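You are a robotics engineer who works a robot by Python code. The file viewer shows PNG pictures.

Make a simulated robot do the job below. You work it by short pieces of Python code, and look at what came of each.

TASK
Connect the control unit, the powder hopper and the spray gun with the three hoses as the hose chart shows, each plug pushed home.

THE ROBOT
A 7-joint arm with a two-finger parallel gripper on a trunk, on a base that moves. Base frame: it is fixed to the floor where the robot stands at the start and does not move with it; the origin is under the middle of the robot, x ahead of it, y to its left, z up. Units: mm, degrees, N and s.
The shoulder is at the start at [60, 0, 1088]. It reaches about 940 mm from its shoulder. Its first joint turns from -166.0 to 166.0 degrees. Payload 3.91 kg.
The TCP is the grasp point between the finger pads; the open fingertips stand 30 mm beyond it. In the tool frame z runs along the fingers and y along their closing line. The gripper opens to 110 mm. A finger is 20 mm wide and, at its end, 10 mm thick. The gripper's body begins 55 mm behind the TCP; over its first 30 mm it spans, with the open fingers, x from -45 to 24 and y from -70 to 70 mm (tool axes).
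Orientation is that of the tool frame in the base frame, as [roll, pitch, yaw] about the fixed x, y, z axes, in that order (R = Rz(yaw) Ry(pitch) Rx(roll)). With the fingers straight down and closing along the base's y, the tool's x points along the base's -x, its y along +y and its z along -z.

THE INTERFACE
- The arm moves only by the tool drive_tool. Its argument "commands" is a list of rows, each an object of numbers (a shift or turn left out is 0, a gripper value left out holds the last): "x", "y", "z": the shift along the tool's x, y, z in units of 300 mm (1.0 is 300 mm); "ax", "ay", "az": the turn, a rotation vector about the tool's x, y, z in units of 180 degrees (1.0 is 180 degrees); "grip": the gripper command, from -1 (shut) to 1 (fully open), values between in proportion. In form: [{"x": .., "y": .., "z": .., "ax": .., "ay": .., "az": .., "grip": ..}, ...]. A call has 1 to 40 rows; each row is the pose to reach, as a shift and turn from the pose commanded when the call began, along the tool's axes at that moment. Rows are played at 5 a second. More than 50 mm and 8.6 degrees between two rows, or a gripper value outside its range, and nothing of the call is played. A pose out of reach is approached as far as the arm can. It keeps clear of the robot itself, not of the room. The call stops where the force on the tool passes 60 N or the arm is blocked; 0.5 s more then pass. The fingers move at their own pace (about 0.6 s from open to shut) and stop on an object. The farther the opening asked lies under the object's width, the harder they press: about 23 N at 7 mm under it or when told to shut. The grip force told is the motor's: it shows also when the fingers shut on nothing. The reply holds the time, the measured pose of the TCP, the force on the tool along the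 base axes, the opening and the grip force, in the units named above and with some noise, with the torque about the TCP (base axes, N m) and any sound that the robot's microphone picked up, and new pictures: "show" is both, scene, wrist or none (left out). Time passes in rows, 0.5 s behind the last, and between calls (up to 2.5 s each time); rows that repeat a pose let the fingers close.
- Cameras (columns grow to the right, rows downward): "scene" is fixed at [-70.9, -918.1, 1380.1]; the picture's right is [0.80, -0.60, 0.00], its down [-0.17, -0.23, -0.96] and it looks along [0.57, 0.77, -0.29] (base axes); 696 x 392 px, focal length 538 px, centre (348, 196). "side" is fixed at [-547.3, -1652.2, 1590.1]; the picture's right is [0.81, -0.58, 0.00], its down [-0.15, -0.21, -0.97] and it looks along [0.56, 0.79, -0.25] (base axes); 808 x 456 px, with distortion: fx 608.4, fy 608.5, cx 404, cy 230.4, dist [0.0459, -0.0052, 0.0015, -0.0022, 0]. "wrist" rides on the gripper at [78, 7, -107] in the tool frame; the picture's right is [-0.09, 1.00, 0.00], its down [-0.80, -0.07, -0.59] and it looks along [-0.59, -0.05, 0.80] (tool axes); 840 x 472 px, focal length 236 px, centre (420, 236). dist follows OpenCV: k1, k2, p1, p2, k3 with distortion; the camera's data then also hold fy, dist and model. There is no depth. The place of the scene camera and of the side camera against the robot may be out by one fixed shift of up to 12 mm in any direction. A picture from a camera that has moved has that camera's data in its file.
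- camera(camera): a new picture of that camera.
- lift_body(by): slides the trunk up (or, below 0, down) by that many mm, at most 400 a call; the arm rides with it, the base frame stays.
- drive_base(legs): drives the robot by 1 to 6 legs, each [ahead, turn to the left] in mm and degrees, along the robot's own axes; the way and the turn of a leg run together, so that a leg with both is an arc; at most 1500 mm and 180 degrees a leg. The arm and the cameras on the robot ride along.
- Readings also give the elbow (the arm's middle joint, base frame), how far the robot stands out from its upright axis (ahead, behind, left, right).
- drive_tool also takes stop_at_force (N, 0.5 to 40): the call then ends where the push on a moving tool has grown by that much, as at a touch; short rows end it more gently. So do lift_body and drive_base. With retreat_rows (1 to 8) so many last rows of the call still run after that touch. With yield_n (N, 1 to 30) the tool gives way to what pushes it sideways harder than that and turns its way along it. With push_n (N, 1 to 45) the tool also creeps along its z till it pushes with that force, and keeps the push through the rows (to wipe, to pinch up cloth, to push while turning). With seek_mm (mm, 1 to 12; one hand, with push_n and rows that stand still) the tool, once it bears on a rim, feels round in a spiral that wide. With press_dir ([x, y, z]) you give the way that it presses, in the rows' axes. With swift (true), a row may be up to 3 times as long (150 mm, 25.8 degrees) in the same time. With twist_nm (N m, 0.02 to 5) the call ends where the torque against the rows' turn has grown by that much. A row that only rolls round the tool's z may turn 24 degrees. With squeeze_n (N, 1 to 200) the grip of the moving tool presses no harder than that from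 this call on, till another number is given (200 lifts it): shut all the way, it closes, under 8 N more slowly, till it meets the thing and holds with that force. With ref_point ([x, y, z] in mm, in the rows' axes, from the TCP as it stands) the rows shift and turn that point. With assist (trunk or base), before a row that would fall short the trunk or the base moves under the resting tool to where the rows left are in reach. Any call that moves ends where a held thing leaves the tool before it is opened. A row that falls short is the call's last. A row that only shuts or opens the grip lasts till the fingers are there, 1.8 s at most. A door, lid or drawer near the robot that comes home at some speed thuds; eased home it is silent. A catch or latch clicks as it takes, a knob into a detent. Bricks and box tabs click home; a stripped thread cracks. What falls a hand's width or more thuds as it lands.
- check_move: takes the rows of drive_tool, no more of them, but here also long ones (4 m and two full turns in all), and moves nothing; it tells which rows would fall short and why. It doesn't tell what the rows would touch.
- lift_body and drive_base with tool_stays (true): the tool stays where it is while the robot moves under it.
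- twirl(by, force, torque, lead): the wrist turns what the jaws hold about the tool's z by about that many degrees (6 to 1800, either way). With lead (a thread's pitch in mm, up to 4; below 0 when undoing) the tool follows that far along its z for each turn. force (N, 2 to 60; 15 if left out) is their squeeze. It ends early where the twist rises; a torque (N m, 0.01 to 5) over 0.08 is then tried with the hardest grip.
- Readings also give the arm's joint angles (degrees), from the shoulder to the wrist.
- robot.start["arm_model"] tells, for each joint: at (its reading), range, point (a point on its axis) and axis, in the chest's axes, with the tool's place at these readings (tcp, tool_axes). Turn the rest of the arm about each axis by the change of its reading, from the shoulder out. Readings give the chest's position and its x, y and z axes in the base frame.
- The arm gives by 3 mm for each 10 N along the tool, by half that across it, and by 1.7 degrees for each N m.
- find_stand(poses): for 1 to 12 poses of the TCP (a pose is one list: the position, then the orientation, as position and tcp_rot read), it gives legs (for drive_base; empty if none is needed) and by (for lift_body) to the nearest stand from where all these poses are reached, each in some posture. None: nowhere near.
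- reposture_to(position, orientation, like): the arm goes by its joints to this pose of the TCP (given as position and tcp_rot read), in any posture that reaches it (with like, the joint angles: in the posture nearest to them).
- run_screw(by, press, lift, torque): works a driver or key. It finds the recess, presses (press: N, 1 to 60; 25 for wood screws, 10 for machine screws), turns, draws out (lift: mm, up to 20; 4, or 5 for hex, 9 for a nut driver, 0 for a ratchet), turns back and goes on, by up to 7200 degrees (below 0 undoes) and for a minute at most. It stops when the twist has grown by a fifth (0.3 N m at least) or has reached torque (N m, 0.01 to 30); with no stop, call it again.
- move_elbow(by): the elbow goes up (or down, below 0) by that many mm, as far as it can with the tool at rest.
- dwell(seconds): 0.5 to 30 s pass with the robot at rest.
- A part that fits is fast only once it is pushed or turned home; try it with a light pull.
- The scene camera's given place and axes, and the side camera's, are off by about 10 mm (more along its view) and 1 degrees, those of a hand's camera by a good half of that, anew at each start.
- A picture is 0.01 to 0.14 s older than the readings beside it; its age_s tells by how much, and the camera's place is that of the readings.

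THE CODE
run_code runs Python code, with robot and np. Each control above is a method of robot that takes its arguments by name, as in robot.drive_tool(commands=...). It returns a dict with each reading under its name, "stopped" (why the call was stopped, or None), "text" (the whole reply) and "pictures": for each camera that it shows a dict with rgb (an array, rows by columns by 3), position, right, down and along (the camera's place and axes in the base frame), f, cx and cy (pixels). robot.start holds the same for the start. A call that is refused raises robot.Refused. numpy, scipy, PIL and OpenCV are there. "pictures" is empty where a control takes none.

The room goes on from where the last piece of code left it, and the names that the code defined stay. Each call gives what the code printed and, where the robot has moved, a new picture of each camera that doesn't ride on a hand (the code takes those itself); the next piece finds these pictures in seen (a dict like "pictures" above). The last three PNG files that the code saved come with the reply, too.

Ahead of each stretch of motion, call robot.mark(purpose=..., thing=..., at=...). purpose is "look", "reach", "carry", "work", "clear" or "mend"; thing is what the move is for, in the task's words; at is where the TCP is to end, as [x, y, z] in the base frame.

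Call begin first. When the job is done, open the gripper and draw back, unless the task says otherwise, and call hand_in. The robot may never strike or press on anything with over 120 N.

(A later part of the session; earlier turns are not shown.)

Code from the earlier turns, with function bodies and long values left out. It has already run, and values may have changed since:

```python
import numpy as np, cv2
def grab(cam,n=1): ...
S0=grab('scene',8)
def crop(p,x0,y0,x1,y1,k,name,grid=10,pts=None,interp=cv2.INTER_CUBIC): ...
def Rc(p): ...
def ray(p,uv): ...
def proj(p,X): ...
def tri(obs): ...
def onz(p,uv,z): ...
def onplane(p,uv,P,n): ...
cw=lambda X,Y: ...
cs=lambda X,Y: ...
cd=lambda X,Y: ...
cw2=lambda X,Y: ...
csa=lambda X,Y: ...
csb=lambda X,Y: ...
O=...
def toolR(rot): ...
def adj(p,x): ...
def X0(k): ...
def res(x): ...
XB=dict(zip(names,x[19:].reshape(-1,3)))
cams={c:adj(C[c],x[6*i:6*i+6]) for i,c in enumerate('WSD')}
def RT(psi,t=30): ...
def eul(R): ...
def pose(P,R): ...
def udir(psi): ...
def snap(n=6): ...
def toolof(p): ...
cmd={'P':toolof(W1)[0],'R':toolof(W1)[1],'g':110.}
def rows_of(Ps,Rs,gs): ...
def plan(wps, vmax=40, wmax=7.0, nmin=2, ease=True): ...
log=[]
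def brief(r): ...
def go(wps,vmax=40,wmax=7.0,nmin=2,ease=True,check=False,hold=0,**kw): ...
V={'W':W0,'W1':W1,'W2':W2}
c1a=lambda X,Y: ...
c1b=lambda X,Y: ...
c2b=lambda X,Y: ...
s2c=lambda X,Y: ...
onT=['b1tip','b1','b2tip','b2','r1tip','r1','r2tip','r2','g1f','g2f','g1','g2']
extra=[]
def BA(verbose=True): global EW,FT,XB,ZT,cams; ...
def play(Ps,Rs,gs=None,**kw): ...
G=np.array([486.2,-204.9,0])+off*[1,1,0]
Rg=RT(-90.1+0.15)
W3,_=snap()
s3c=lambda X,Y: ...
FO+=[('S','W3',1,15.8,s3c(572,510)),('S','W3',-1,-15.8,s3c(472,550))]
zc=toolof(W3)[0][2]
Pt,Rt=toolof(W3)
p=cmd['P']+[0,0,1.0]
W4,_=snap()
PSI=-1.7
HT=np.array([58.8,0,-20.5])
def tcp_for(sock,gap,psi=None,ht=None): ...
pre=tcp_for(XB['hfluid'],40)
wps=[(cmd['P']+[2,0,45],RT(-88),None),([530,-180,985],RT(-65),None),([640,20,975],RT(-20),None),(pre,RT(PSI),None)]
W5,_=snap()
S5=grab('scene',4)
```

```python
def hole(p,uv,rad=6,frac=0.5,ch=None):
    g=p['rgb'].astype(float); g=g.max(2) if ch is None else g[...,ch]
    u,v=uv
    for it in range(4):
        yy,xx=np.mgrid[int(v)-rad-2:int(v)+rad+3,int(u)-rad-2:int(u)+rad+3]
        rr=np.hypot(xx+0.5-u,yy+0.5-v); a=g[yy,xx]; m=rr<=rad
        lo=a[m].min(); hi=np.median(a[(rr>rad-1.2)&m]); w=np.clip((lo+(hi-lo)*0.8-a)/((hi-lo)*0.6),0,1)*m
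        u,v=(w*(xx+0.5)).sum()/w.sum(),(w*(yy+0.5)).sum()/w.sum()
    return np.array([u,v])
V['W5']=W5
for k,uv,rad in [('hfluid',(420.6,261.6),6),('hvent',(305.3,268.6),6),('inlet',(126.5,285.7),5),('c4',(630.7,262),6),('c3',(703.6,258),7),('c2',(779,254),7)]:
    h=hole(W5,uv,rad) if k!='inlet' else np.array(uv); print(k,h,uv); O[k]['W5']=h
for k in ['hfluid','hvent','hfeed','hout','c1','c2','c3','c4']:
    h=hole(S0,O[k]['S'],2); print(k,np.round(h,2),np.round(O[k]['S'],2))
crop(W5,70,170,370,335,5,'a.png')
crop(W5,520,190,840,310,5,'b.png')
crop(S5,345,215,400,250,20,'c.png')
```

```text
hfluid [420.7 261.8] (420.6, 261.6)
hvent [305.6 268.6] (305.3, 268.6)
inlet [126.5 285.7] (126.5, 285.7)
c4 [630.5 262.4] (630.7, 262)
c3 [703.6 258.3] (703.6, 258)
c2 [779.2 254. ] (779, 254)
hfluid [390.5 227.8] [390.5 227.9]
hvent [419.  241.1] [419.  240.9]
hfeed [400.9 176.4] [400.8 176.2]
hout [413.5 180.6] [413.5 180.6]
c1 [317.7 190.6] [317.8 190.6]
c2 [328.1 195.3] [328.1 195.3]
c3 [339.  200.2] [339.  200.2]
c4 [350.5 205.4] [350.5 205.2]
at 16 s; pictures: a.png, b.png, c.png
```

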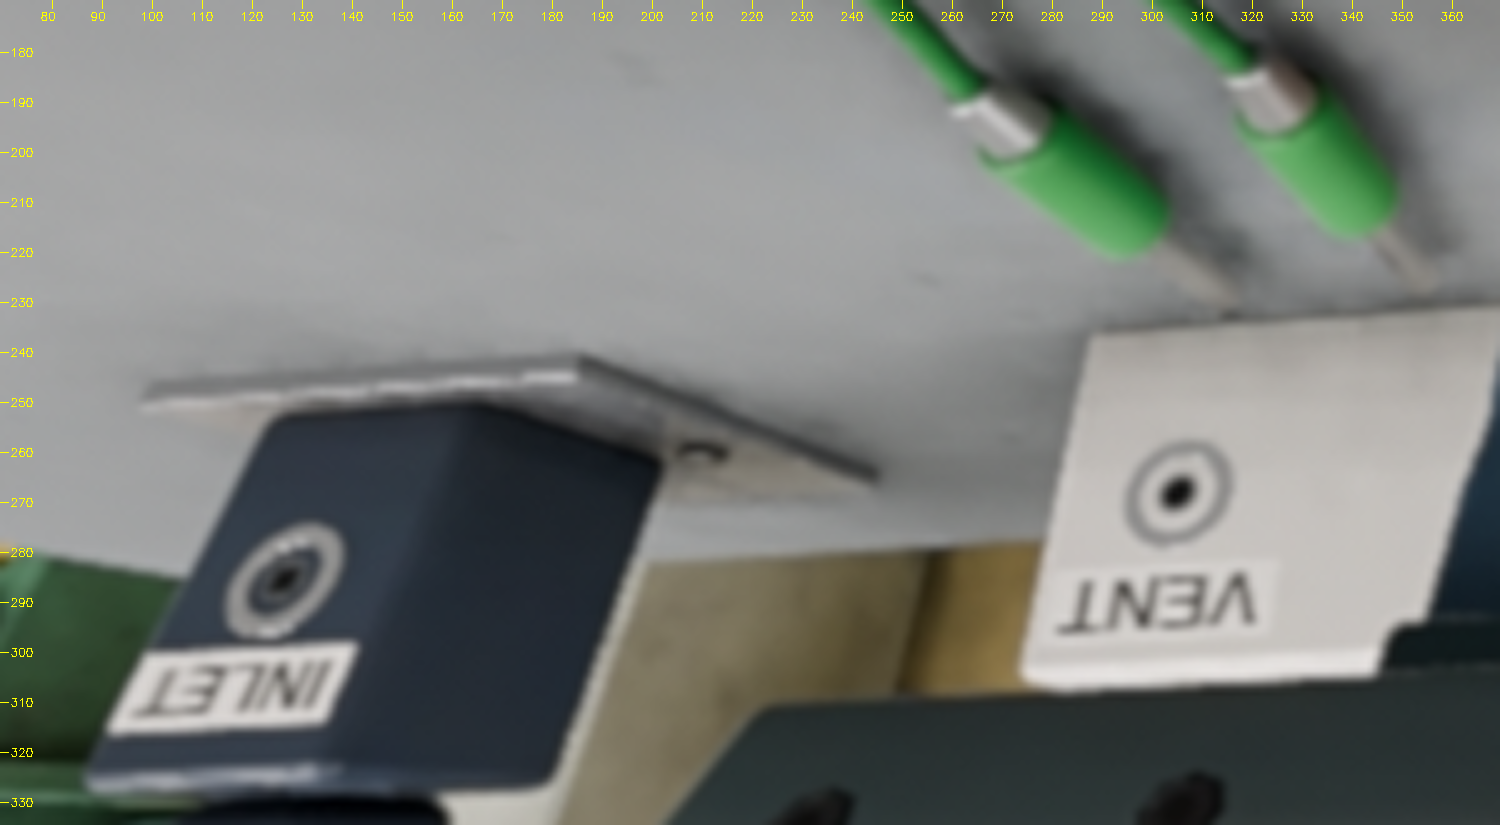

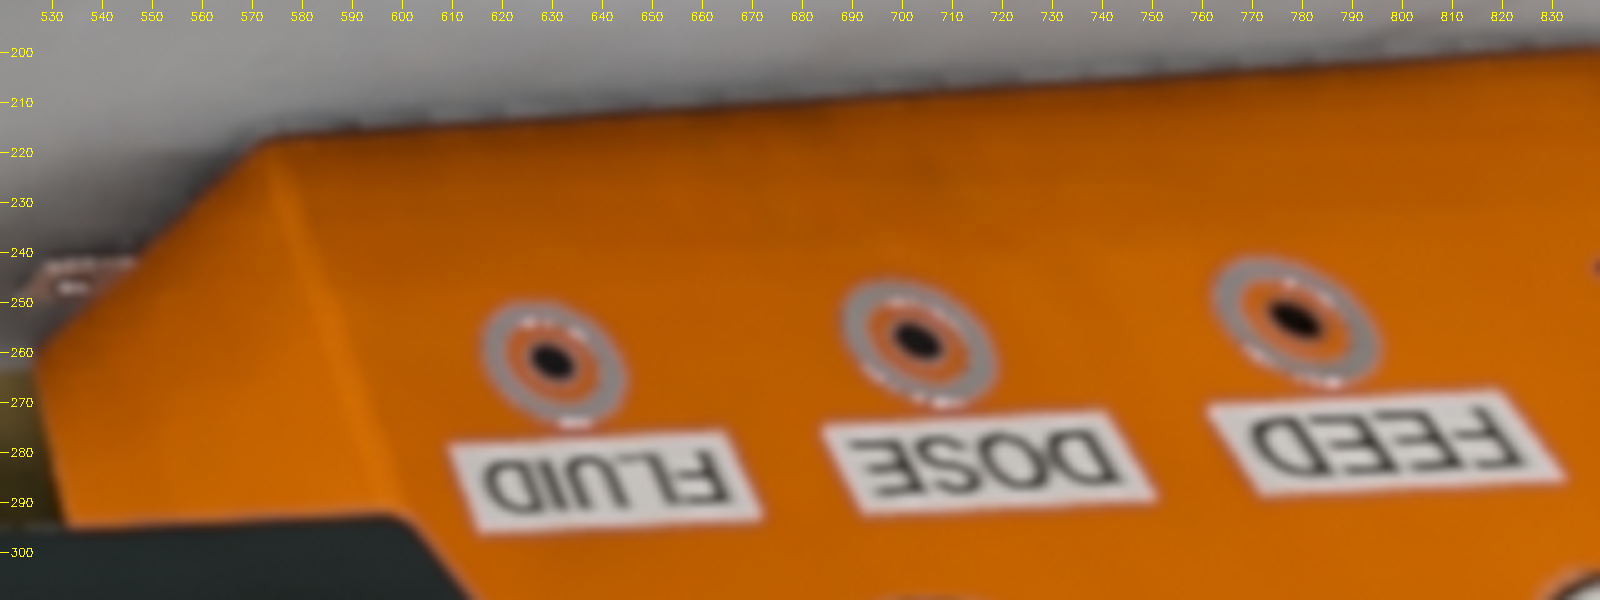

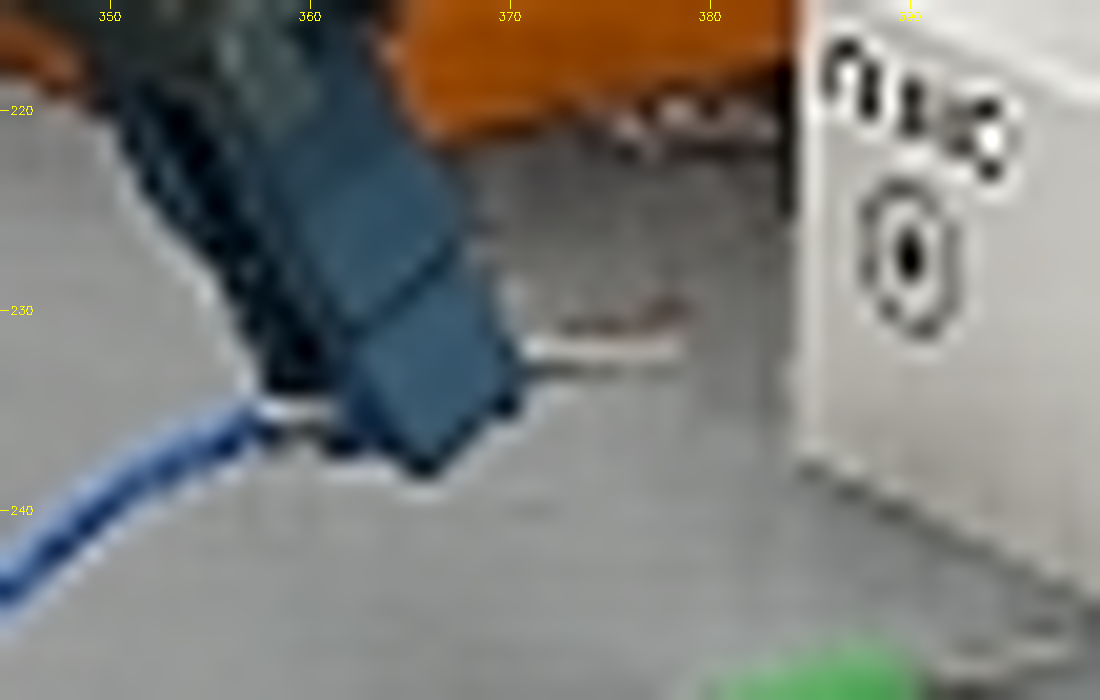

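```python
c5a=lambda X,Y:(70+X/5,170+Y/5); c5b=lambda X,Y:(520+X/5,190+Y/5)
O['inlet']['W5']=c5a(284,581); O['hBR']['W5']=c5a(1089,335); O['cBR']['W5']=c5b(268,140)
O['b2tip']['W3']=c2b(543,738); O['b2tip']['W2']=c2b(540,452); O['b1tip']['W2']=c2b(292,470)
extra.append(lambda X,x:(x[21]-7.0)/0.3)
# held pin tip seen by the scene camera and the hand camera
O['p5']=dict(S=(345+688/20,215+337/20),W5=(420.1,243.2)); XB['p5']=toolof(W5)[0]+[58,0,-20]
BA()
Pt,Rt=toolof(W5); print('tip',XB['p5']-Pt,Rt.T@(XB['p5']-Pt))
Pt4,Rt4=toolof(W4); print('grasp',Rt4.T@(XB['b2tip']-Pt4))
for a,b in [('hfluid','hvent'),('c2','c4'),('hBL','hBR'),('cBL','cBR'),('c1','hvent')]:
    d=XB[a]-XB[b]; print(a,b,np.degrees(np.arctan2(-d[0],d[1])),np.linalg.norm(d))
```

```text
fing W W 1 -55.8 [-0.7 -1.2]
  fing S W -1 55.8 [-1.2 -0.2]
cost 43.82922555046802
[[2.02, -3.27, 5.58, 0.53, 0.13, -0.45], [-1.23, 0.35, -8.44, -0.08, -0.32, -0.82], [1.66, 3.43, 10.23, 0.69, -0.37, -0.01]] zt,tip,hw,r [852.3  27.7   9.5   7. ] [1.6 1.8 0.2 0.3] sdW [0.5 1.3 1.4 0.1 0.1 0.1]
b1tip [ 445.6 -264.7  858.5] [0.6 0.9 1.5]
b1 [ 445.9 -221.   859. ] [0.5 0.8 1.5]
b2tip [ 485.6 -264.4  858.4] [0.5 0.9 1.5]
b2 [ 485.7 -221.1  859.4] [0.4 0.9 1.5]
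r1tip [464.7 160.3 859. ] [1.2 1.7 1.8]
r1 [481.8 122.2 859.4] [1.2 1.6 1.8]
r2tip [501.2 178.8 859. ] [1.3 1.8 1.8]
r2 [517.8 139.8 859.4] [1.2 1.6 1.8]
g1f [726.7  25.1 859.1] [1.9 1.9 1.8]
g2f [728.1 -14.5 859.3] [1.8 1.8 1.8]
g1 [748.3  24.9 859.2] [1.8 1.8 1.8]
g2 [749.2 -14.7 859.1] [1.8 1.7 1.8]
c1 [822.8 449.2 900.5] [2.2 2.9 1.8]
c2 [821.  389.5 900.5] [1.9 2.7 1.8]
c3 [819.9 329.2 900.5] [1.9 2.1 1.8]
c4 [818.7 268.6 900.5] [1.9 1.6 1.8]
cTL [ 823.8  483.6 1019.2] [2.4 3.2 1.9]
cBL [824.  483.  852.5] [2.3 3.2 1.7]
cTLb [ 968.8  487.3 1019.2] [3.7 3.9 1.9]
cTR [ 818.   233.8 1019.2] [1.9 1.7 1.9]
cBR [818.  233.8 852.6] [1.8 1.4 1.7]
hfeed [ 812.2   52.1 1036.4] [4.1 4.6 2.4]
hout [ 811.5    4.3 1036.4] [4.1 4.4 2.4]
hfluid [811.5  82.6 889.1] [1.5 0.8 1.8]
hvent [809.1 -29.  889.1] [1.2 1.  1.8]
inlet [ 804.9 -212.2  896. ] [1.1 1.3 1.7]
hBL [812.1 107.7 852.5] [1.9 2.4 1.7]
hBR [809.4 -54.7 853.1] [1.2 1.  1.8]
hTL [812.1 107.7 921.5] [2.  2.4 2. ]
hTR [809.4 -54.7 921.5] [1.4 1.3 2. ]
tBR [ 811.1  -21.2 1018.9] [4.1 4.5 2.7]
tTR [ 811.1  -21.2 1068.9] [4.2 4.5 2.5]
gBL [ 806.7 -187.5  857.4] [2.  1.6 2.1]
gBR [ 805.3 -236.1  859. ] [1.9 1.6 2. ]
tabFR [ 378.2 -448.3  852.3] [1.  1.4 1.7]
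b2rear [ 485.8 -207.4  860.5] [0.4 1.  1.6]
p5 [776.3  85.8 884.9] [2.  0.7 2. ]
tip [ 59.7  -2.6 -25.4] [-39.2  -0.8  51.7]
grasp [-39.5  -0.4  49.5]
hfluid hvent -1.2461703784349638 111.6827385939492
c2 c4 -1.0776709837823706 120.96097889001109
hBL hBR -0.9214253787021504 162.41635221228108
cBL cBR -1.3633729269115853 249.23936436545083
c1 hvent -1.6381908482582026 478.509666788924
at 16 s; pictures: none, as the robot has not moved
```

```python
def inhand(p,uv,fwd,c=None):
    # point of the ray at a given distance ahead of the TCP, in the level plug frame (along, left, up) of a 30 deg tool
    c=adj(p,EW) if c is None else c
    Pt,Rt=toolof(p); F=Rt@RT(0).T   # plug frame
    X=onplane(c,uv,Pt+F[:,0]*fwd,F[:,0]); return F.T@(X-Pt)
cb=lambda X,Y:(370+X/8,180+Y/8)
print('tip',inhand(W5,(420.1,243.2),58.9),inhand(W5,(420.1,245.9),58.9))
print('sleeve front top',inhand(W5,cb(385,448),28.5),' rear top',inhand(W5,cb(352,312),0.0),'rear centre',inhand(W5,cb(352,228),0))
Pt,Rt=toolof(W5)
for xx in (809.5,811.5,813.5): print(xx,onplane(adj(W5,EW),O['hfluid']['W5'],[xx,82.6,0],udir(-1.3)))
print(BA.x[22:22+6*len(V)].reshape(-1,6).round(2).tolist())
print(proj(cams['S'],XB['p5'])-O['p5']['S'],proj(cams['W5'],XB['p5'])-O['p5']['W5'])
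```

```text
tip [ 58.9  -0.8 -24. ] [ 58.9  -0.9 -21.7]
sleeve front top [ 28.5  -0.3 -16.8]  rear top [  0.   -0.4 -14.6] rear centre [  0.   -0.3 -21.4]
809.5 [809.5  82.7 890.7]
811.5 [811.5  82.5 890. ]
813.5 [813.5  82.3 889.3]
[[0.01, 0.13, -0.05, -0.04, 0.01, 0.06], [-0.31, 0.0, -0.18, 0.02, -0.02, 0.0], [-0.05, -0.02, -0.02, 0.01, -0.01, -0.02], [0.3, 0.21, -0.02, -0.03, 0.03, 0.0], [0.06, -0.54, 0.36, 0.07, -0.0, -0.04]]
[ 0.  -0.1] [-0. -0.]
at 16 s; pictures: none, as the robot has not moved
```

```python
PSI=-1.3; HT=np.array([58.9,-0.7,-23.2])
off=cmd['P']-toolof(W5)[0]; print(off)
sock=np.array([811.5,82.5,890.0])
r=go([(tcp_for(sock,5)+off,RT(PSI+0.1),None)],vmax=10)
W6,_=snap(); print(toolof(W6)[0],eul(toolof(W6)[1]),cmd['P'])
S6=grab('scene',4)
crop(W6,390,195,450,285,12,'b.png',pts=[proj(adj(W6,EW),sock)-0.5])
crop(S6,355,210,410,245,20,'c.png')
```

```text
[ 0.6  1.2 -0.3]
{'stopped': None, 'time_s': 17.1, 'position': [747.1, 84.7, 912.3], 'tcp_rot': [-179.9, 29.7, 178.7], 'ft_force': [0.5, -0.4, 0.3], 'wrist_torque': [0.03, -0.01, 0.0], 'opening': 13.0, 'gripper_force': 23.0, 'joint angles': [-11.3, 39.6, -1.5, 105.5, -40.2, 7.5, 50.2], 'trunk travel left (down, up)': [-533.0, 77.0]}
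["joints allow a turn about the tool's z of: [230.0, -250.0]"]
[747.3  84.8 914.5] [-180.    29.7  178.6] [748.2  85.8 912.9]
at 17 s; pictures: scene, side, b.png, c.png
```

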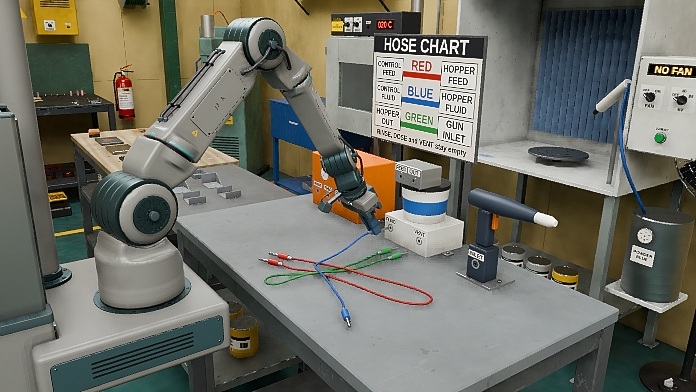

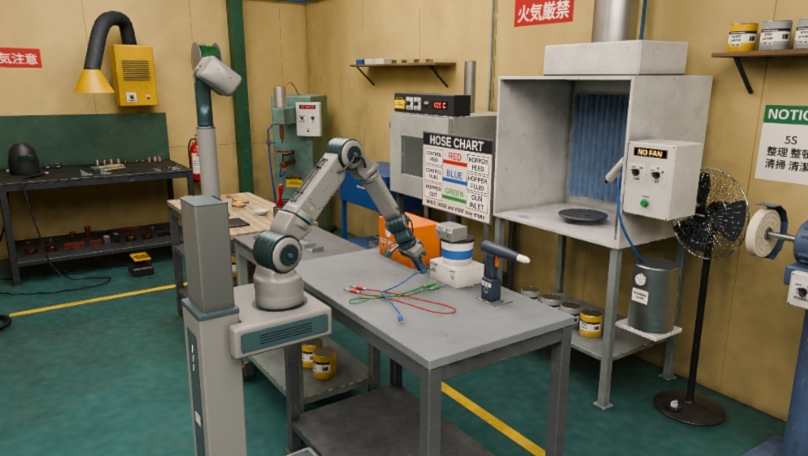

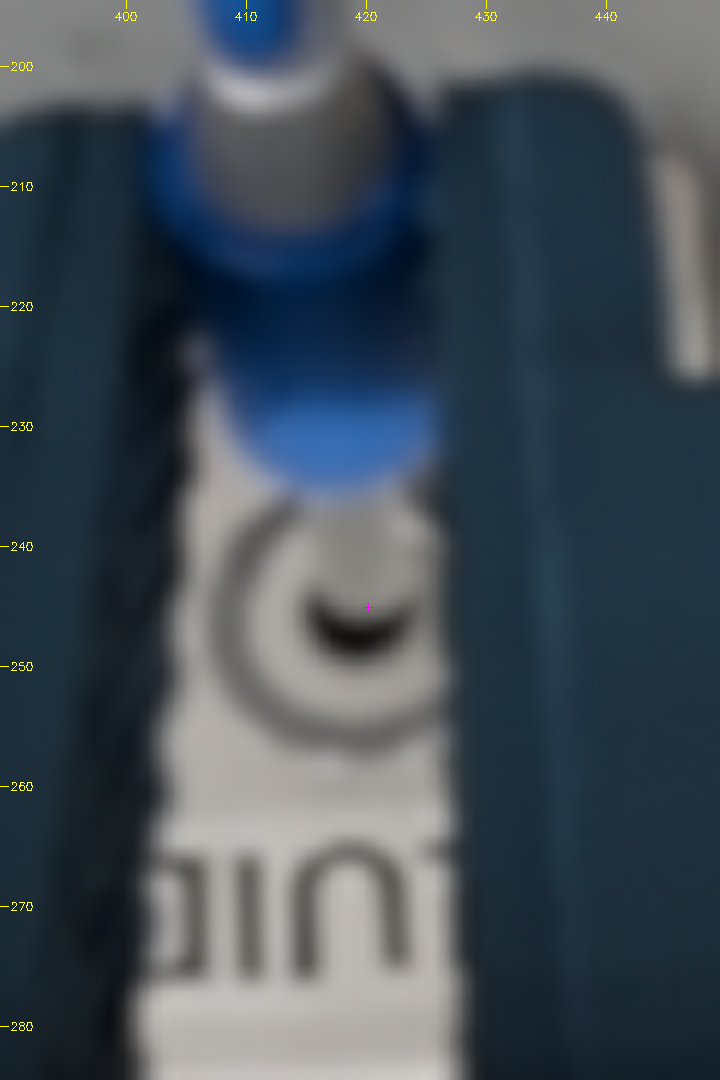

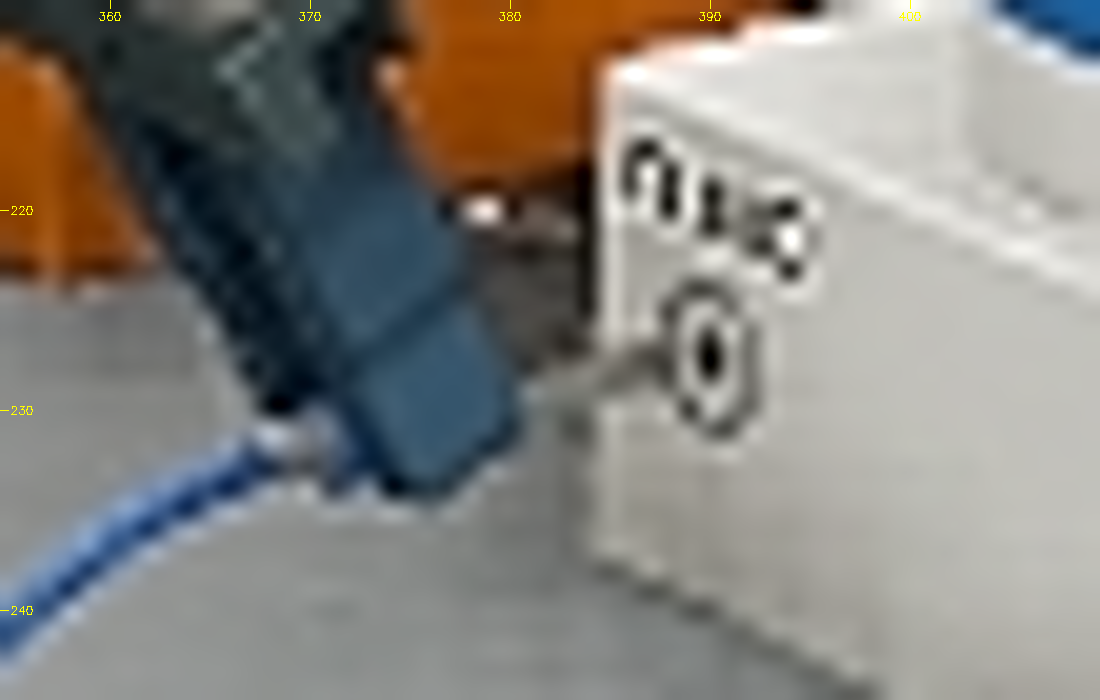

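```python
robot.mark(purpose='work',thing='blue hose plug into hopper FLUID',at=[float(v) for v in tcp_for(sock,-30)])
u=udir(PSI); P6=cmd['P'].copy(); R6=cmd['R'].copy()
Ps=[P6+u*d+[0,0,0.3] for d in np.arange(1.5,40,1.5)]
r=play(Ps,[R6]*len(Ps),stop_at_force=10)
W7,_=snap(); print(toolof(W7)[0],eul(toolof(W7)[1]),(toolof(W7)[0]-P6)@u)
S7=grab('scene',4)
crop(W7,390,195,450,285,12,'b.png',pts=[proj(adj(W7,EW),sock)-0.5])
crop(S7,355,210,410,245,20,'c.png')
```

```text
{'stopped': "stopped in row 20: the force on the tool changed by as much as was asked; the commanded pose now lies on the row's line, as far along as the tool got", 'time_s': 21.7, 'position': [771.1, 84.2, 913.1], 'tcp_rot': [-179.8, 29.4, 178.7], 'ft_force': [-0.4, -0.4, 1.0], 'wrist_torque': [-0.02, -0.01, 0.04], 'opening': 13.0, 'gripper_force': 23.3, 'joint angles': [-6.7, 42.1, 4.0, 100.0, -41.7, 11.9, 49.2], 'trunk travel left (down, up)': [-533.0, 77.0]}
["joints allow a turn about the tool's z of: [220.0, -250.0]", "stopped in row 20: the force on the tool changed by as much as was asked; the commanded pose now lies on the row's line, as far along as the tool got"]
[771.7  84.6 914.7] [-179.9   29.3  178.7] 23.55147791204244
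at 22 s; pictures: scene, side, b.png, c.png
```

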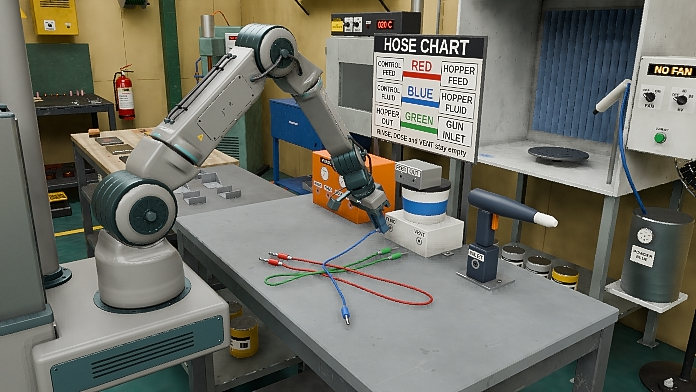

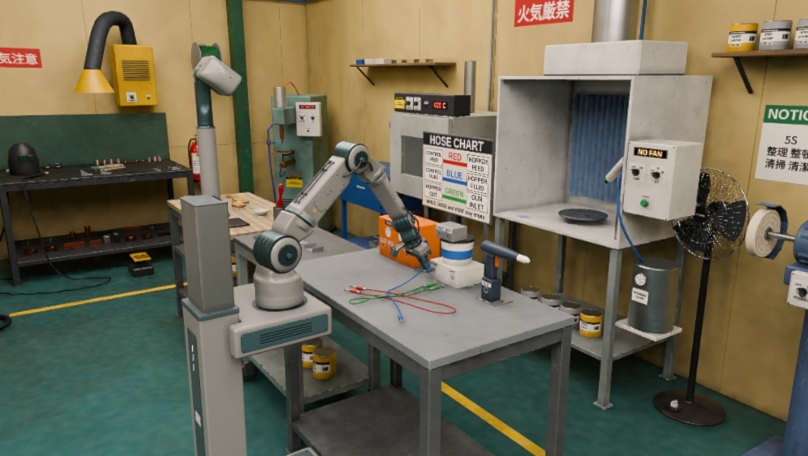

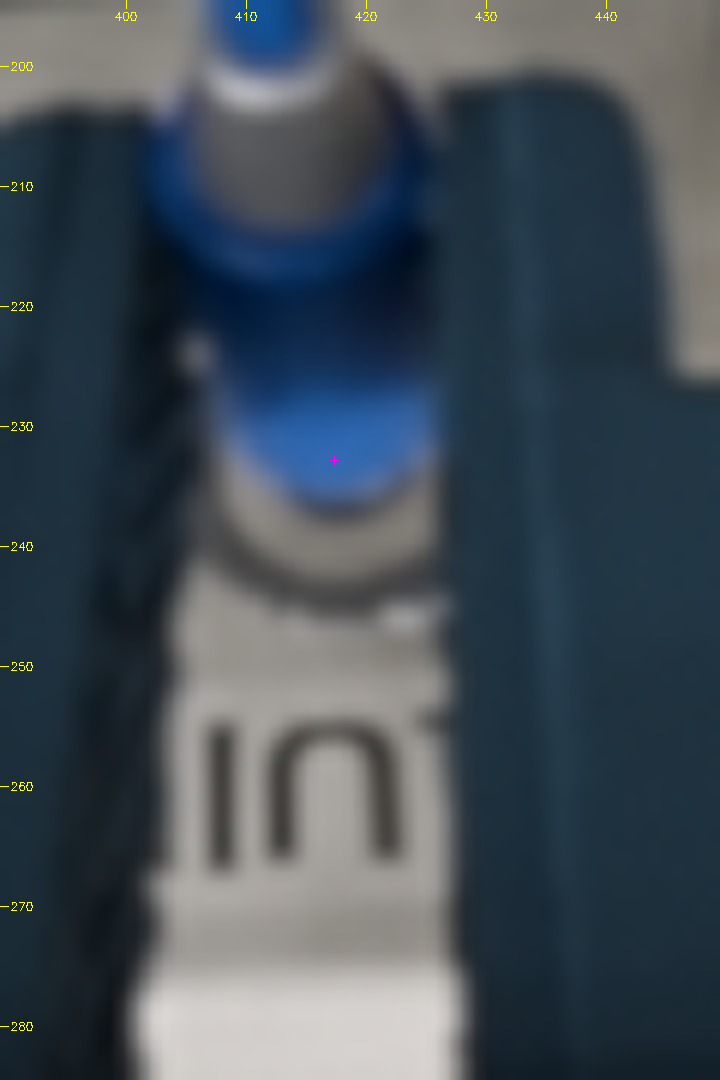

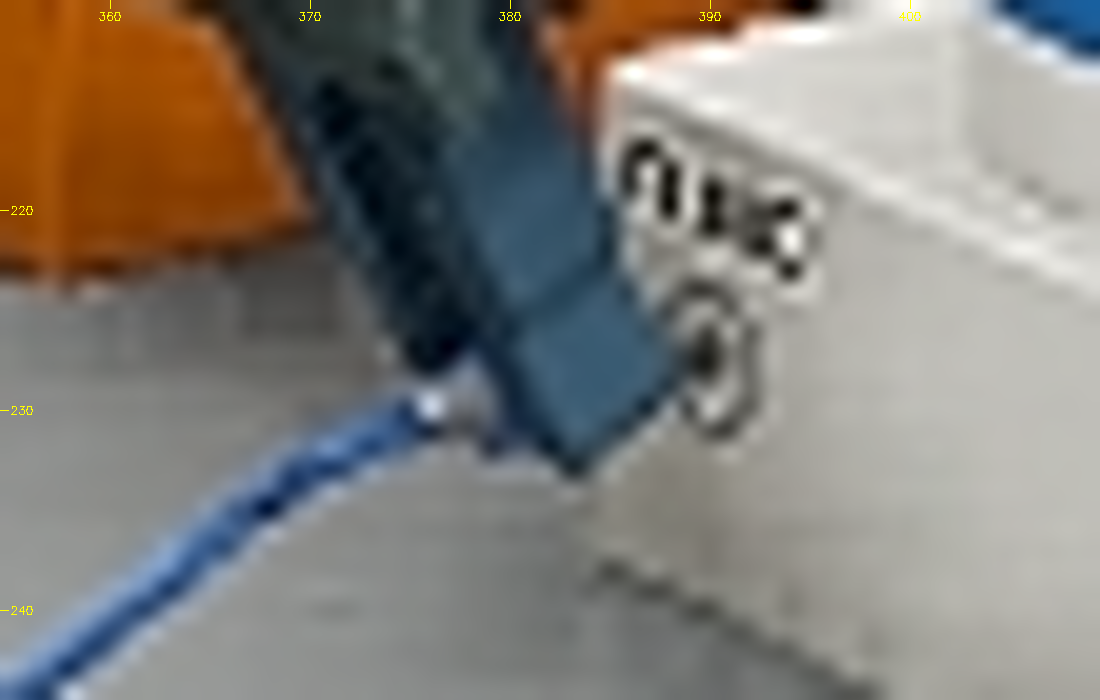

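```python
PD=[-0.866,0.0,0.5]
r=robot.drive_tool(commands=[dict(x=0.0)]*8,push_n=20,press_dir=PD); log.append(r); brief(r)
cmd['P'],cmd['R']=np.array(r['position'],float),toolR(r['tcp_rot'])
W8,_=snap(); print(toolof(W8)[0],eul(toolof(W8)[1]),(toolof(W8)[0]-P6)@u)
S8=grab('scene',4)
crop(W8,390,195,450,285,12,'b.png',pts=[proj(adj(W8,EW),sock)-0.5])
crop(S8,355,210,410,245,20,'c.png')
```

```text
{'stopped': None, 'time_s': 23.6, 'position': [782.0, 84.7, 913.2], 'tcp_rot': [-179.7, 29.5, 178.6], 'ft_force': [-9.8, -1.7, 0.5], 'wrist_torque': [0.02, 0.19, -0.06], 'opening': 13.0, 'gripper_force': 22.8, 'joint angles': [-5.9, 43.4, 5.0, 97.7, -41.3, 13.0, 48.3], 'trunk travel left (down, up)': [-533.0, 77.0]}
['mean force: [-10.72, -1.58, 0.72]', "joints allow a turn about the tool's z of: [220.0, -240.0]", 'heard: snap']
[782.3  83.3 913.7] [-179.7   29.7  178.6] 34.12487395195853
at 24 s; pictures: scene, side, b.png, c.png
```

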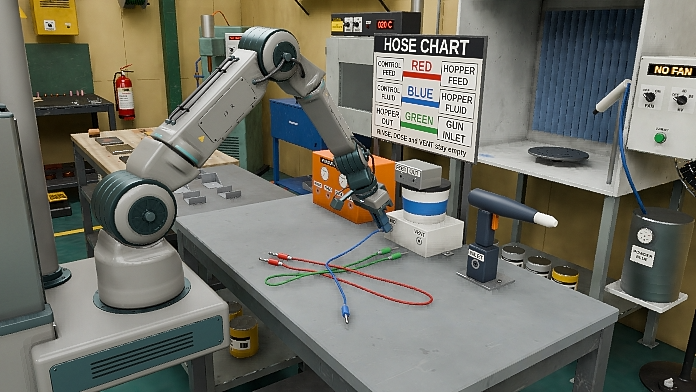

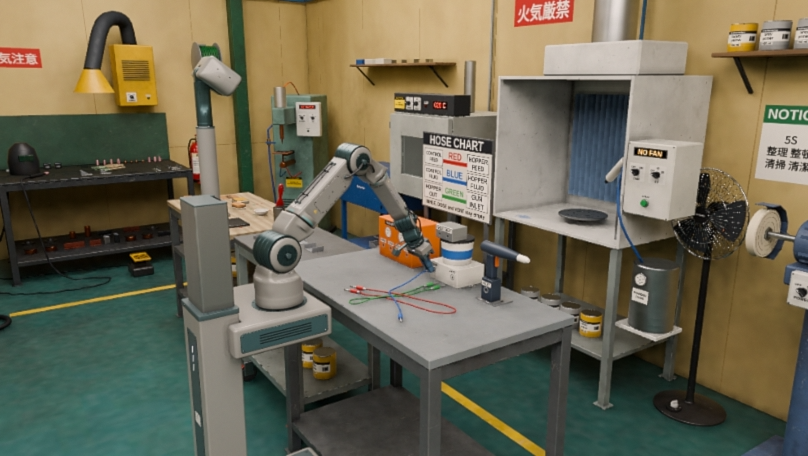

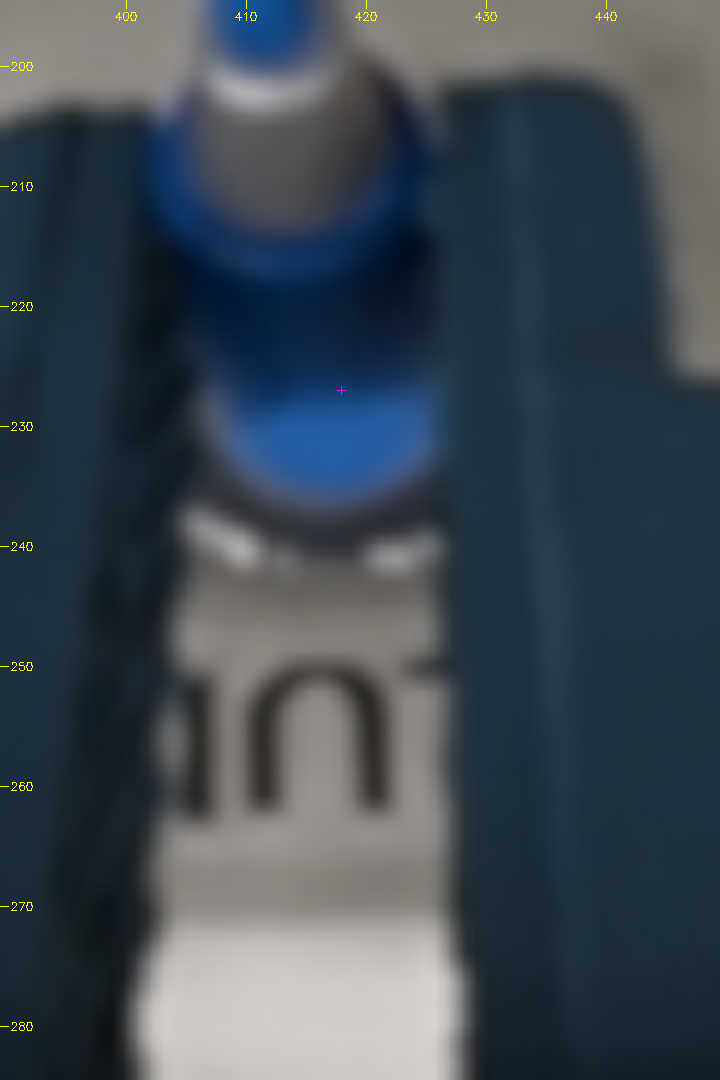

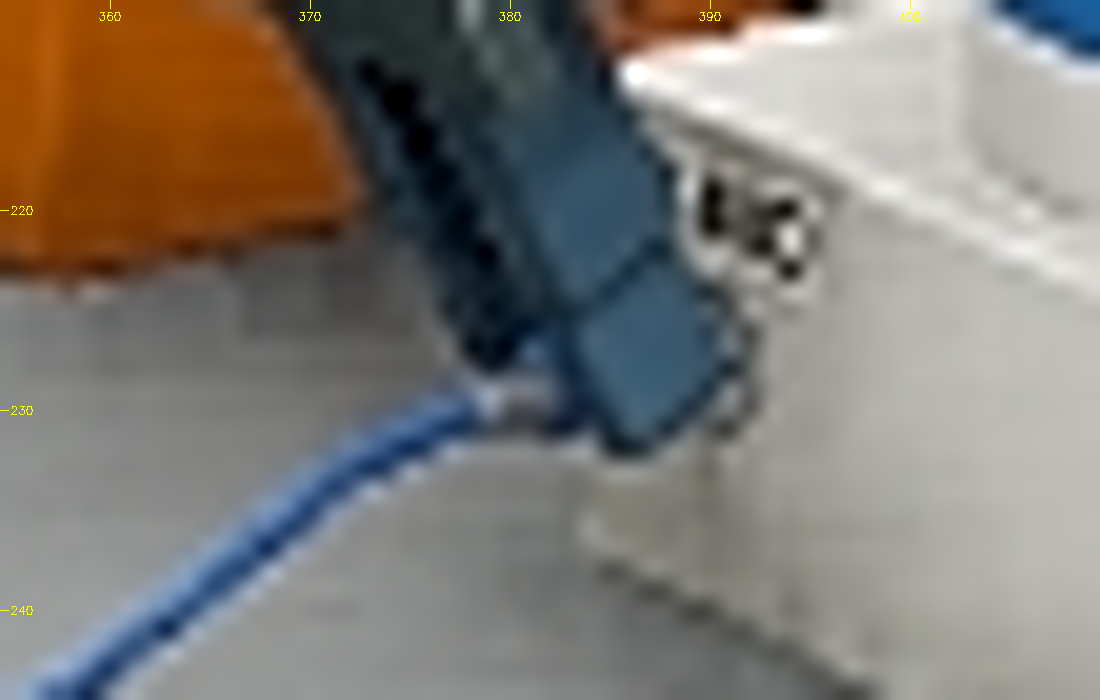

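```python
r=robot.drive_tool(commands=[dict(x=0.0)]*5,push_n=20,press_dir=PD); log.append(r); brief(r)
cmd['P'],cmd['R']=np.array(r['position'],float),toolR(r['tcp_rot'])
W9,_=snap(); print(toolof(W9)[0],eul(toolof(W9)[1]),(toolof(W9)[0]-P6)@u)
crop(W9,390,195,450,285,12,'a.png')
f=-np.dot(r['ft_force'],u); back=(f+5)*0.2; print(f,back)
rows=[dict(x=float(-PD[0]*d/300),z=float(-PD[2]*d/300)) for d in [back*0.4,back*0.75,back,back,back]]
r=robot.drive_tool(commands=rows); log.append(r); brief(r)
W10,_=snap(); print(toolof(W10)[0],eul(toolof(W10)[1]),(toolof(W10)[0]-P6)@u)
crop(W10,390,195,450,285,12,'b.png')
```

```text
{'stopped': None, 'time_s': 24.7, 'position': [781.3, 84.6, 913.0], 'tcp_rot': [-179.6, 29.2, 178.7], 'ft_force': [-18.8, -1.8, 2.2], 'wrist_torque': [-0.07, 0.35, -0.07], 'opening': 13.0, 'gripper_force': 22.3, 'joint angles': [-5.3, 43.7, 5.7, 97.1, -41.0, 13.9, 47.7], 'trunk travel left (down, up)': [-533.0, 77.0]}
['mean force: [-16.63, -1.66, 1.12]', "joints allow a turn about the tool's z of: [220.0, -240.0]"]
[782.4  83.7 914.7] [-179.7   29.2  178.7] 34.26522581373631
18.75432385483572 4.750864770967144
{'stopped': None, 'time_s': 25.8, 'position': [781.2, 84.6, 912.8], 'tcp_rot': [-179.7, 29.5, 178.7], 'ft_force': [-10.1, -1.6, 0.9], 'wrist_torque': [-0.02, 0.23, -0.03], 'opening': 13.0, 'gripper_force': 23.0, 'joint angles': [-5.7, 43.5, 5.1, 97.5, -41.2, 13.2, 48.1], 'trunk travel left (down, up)': [-533.0, 77.0]}
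['mean force: [-10.19, -1.62, 0.93]', "joints allow a turn about the tool's z of: [220.0, -240.0]"]
[782.3  83.3 914.6] [-179.7   29.6  178.7] 34.119090287703955
at 26 s; pictures: scene, side, a.png, b.png
```

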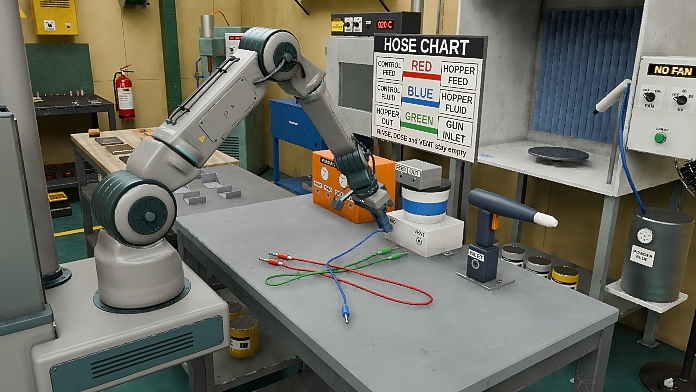

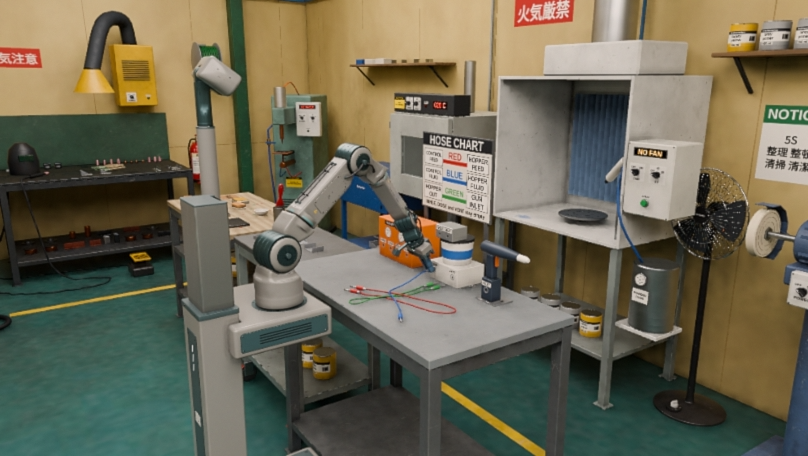

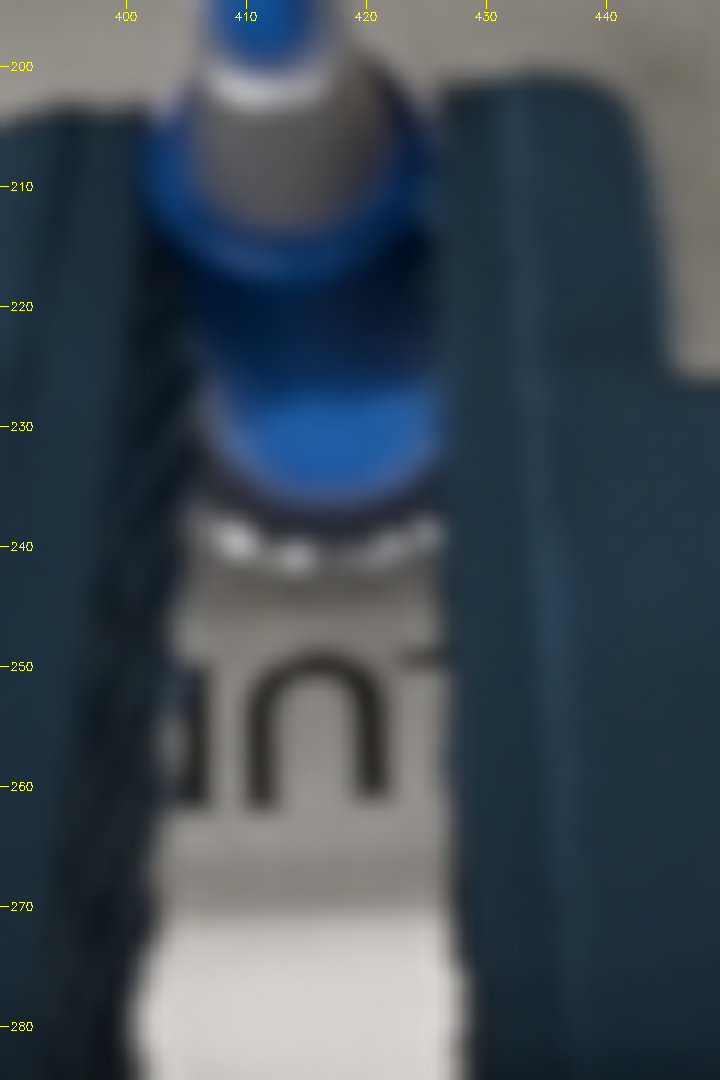

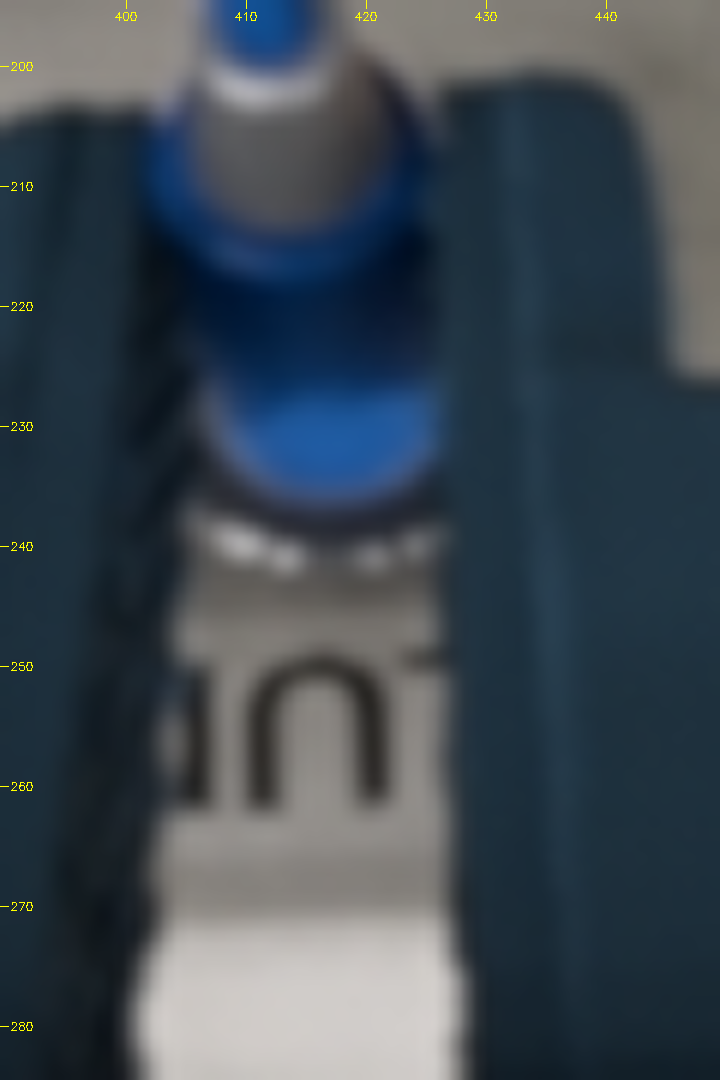

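```python
back=8.0
rows=[dict(x=float(-PD[0]*d/300),z=float(-PD[2]*d/300)) for d in [back*0.4,back*0.75,back,back,back]]
r=robot.drive_tool(commands=rows); log.append(r); brief(r)
W10,_=snap(); print(toolof(W10)[0],eul(toolof(W10)[1]),(toolof(W10)[0]-P6)@u)
crop(W10,390,195,450,285,12,'b.png')
S10=grab('scene',6); D10=grab('side',6)
crop(S10,300,250,400,340,12,'c.png')
```

```text
{'stopped': None, 'time_s': 26.9, 'position': [780.4, 83.9, 912.0], 'tcp_rot': [-179.9, 30.2, 178.5], 'ft_force': [8.6, -1.1, -2.9], 'wrist_torque': [-0.02, -0.11, -0.06], 'opening': 13.0, 'gripper_force': 22.5, 'joint angles': [-7.3, 42.9, 3.0, 98.7, -41.6, 11.1, 49.4], 'trunk travel left (down, up)': [-533.0, 77.0]}
['mean force: [9.06, -1.54, -2.81]', "joints allow a turn about the tool's z of: [220.0, -240.0]"]
[782.3  84.4 912.7] [-179.9   30.4  178.6] 34.09603431338927
at 27 s; pictures: scene, side, b.png, c.png
```

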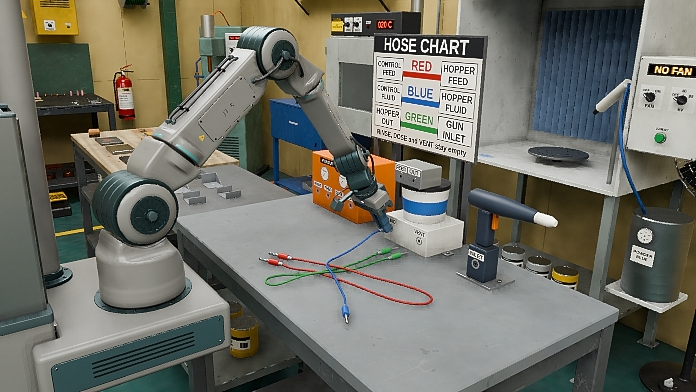

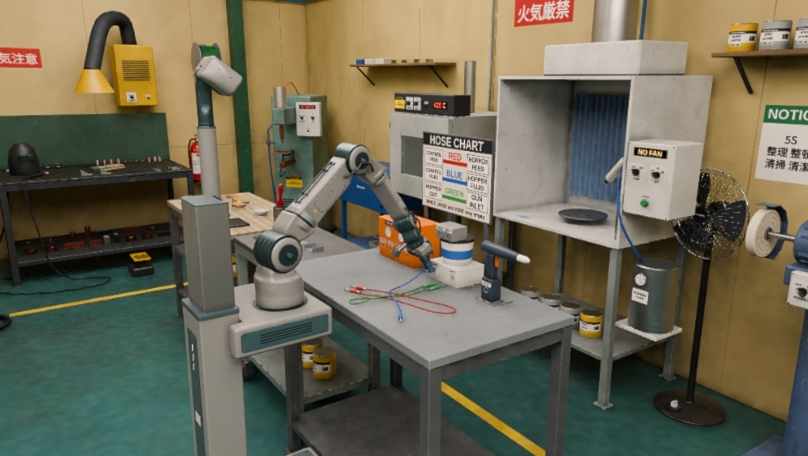

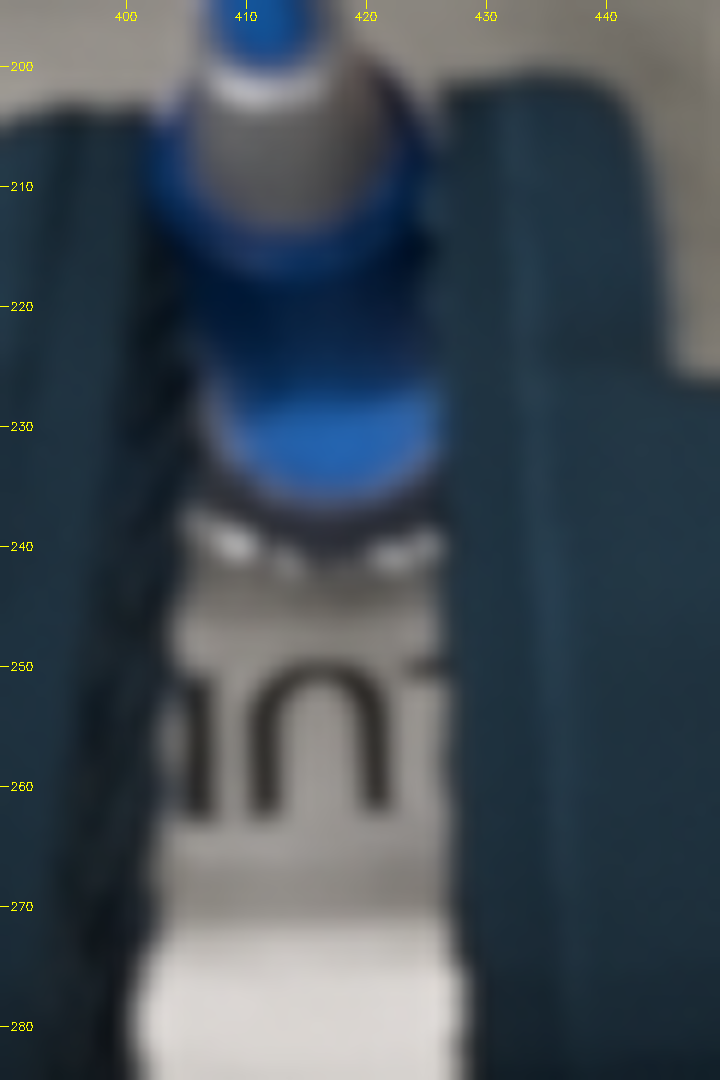

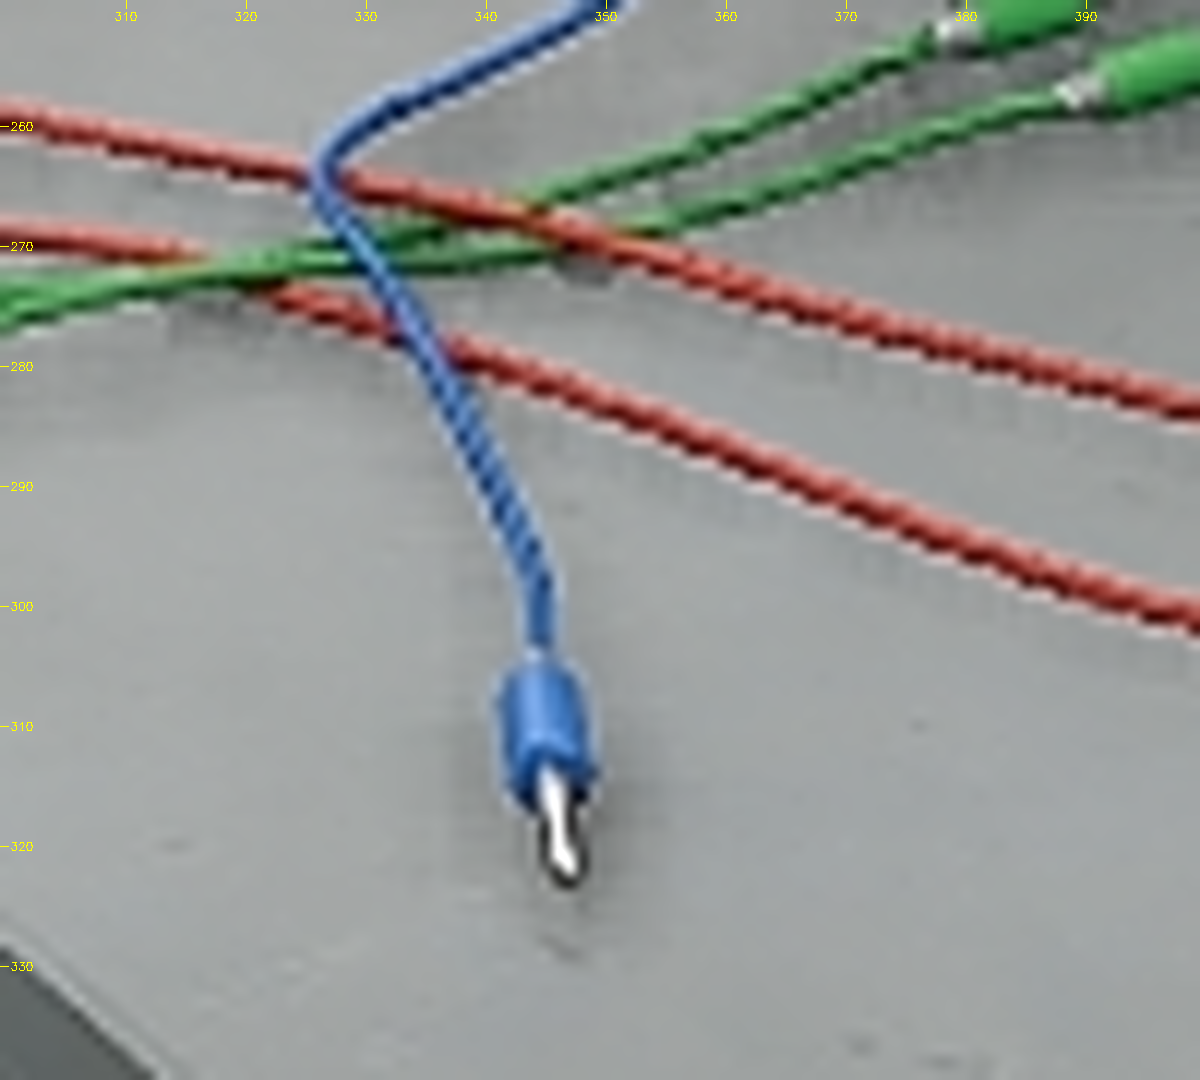

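```python
ZP=859.3
def plug_from(cam,uc,ut,z=None):
    z=ZP if z is None else z
    c=onz(cam,uc,z); t=onz(cam,ut,z); d=t-c; return c,np.degrees(np.arctan2(d[1],d[0])),np.linalg.norm(d)
c,psi,L=plug_from(cams['S'],(300+544/12,250+733/12),(300+565/12,250+865/12)); print(c,psi,L)
cmd['P']=np.array([778.5,85.8,913.2]); cmd['R']=R6; cmd['g']=0
def leave_and_go(wps,open_to=30,vmax=38,check=False,nopen=2):
    P0,R0_=cmd['P'].copy(),cmd['R'].copy()
    Ps,Rs,_=plan(wps,vmax)
    Ps=[P0]*nopen+list(Ps); Rs=[R0_]*nopen+list(Rs); gs=[open_to]*len(Ps)
    if check: print(len(Ps),robot.check_move(commands=rows_of(Ps,Rs,gs))['text']); return
    return play(Ps,Rs,gs)
def pregrasp(c,psi): return c-udir(psi)*27+[0,0,22+45]
robot.mark(purpose='clear',thing='blue hose plug in hopper FLUID',at=[745,86,965])
wps=[(cmd['P']+[-30,0,52],R6,None),([620,-30,1000],RT(-55),None),(pregrasp(c,psi),RT(psi),None)]
leave_and_go(wps,check=True)
```

```text
[ 484.3 -163.9  859.3] -121.58671763338114 41.97584249081292
23 every row is in reach
at 27 s; pictures: scene, side
```

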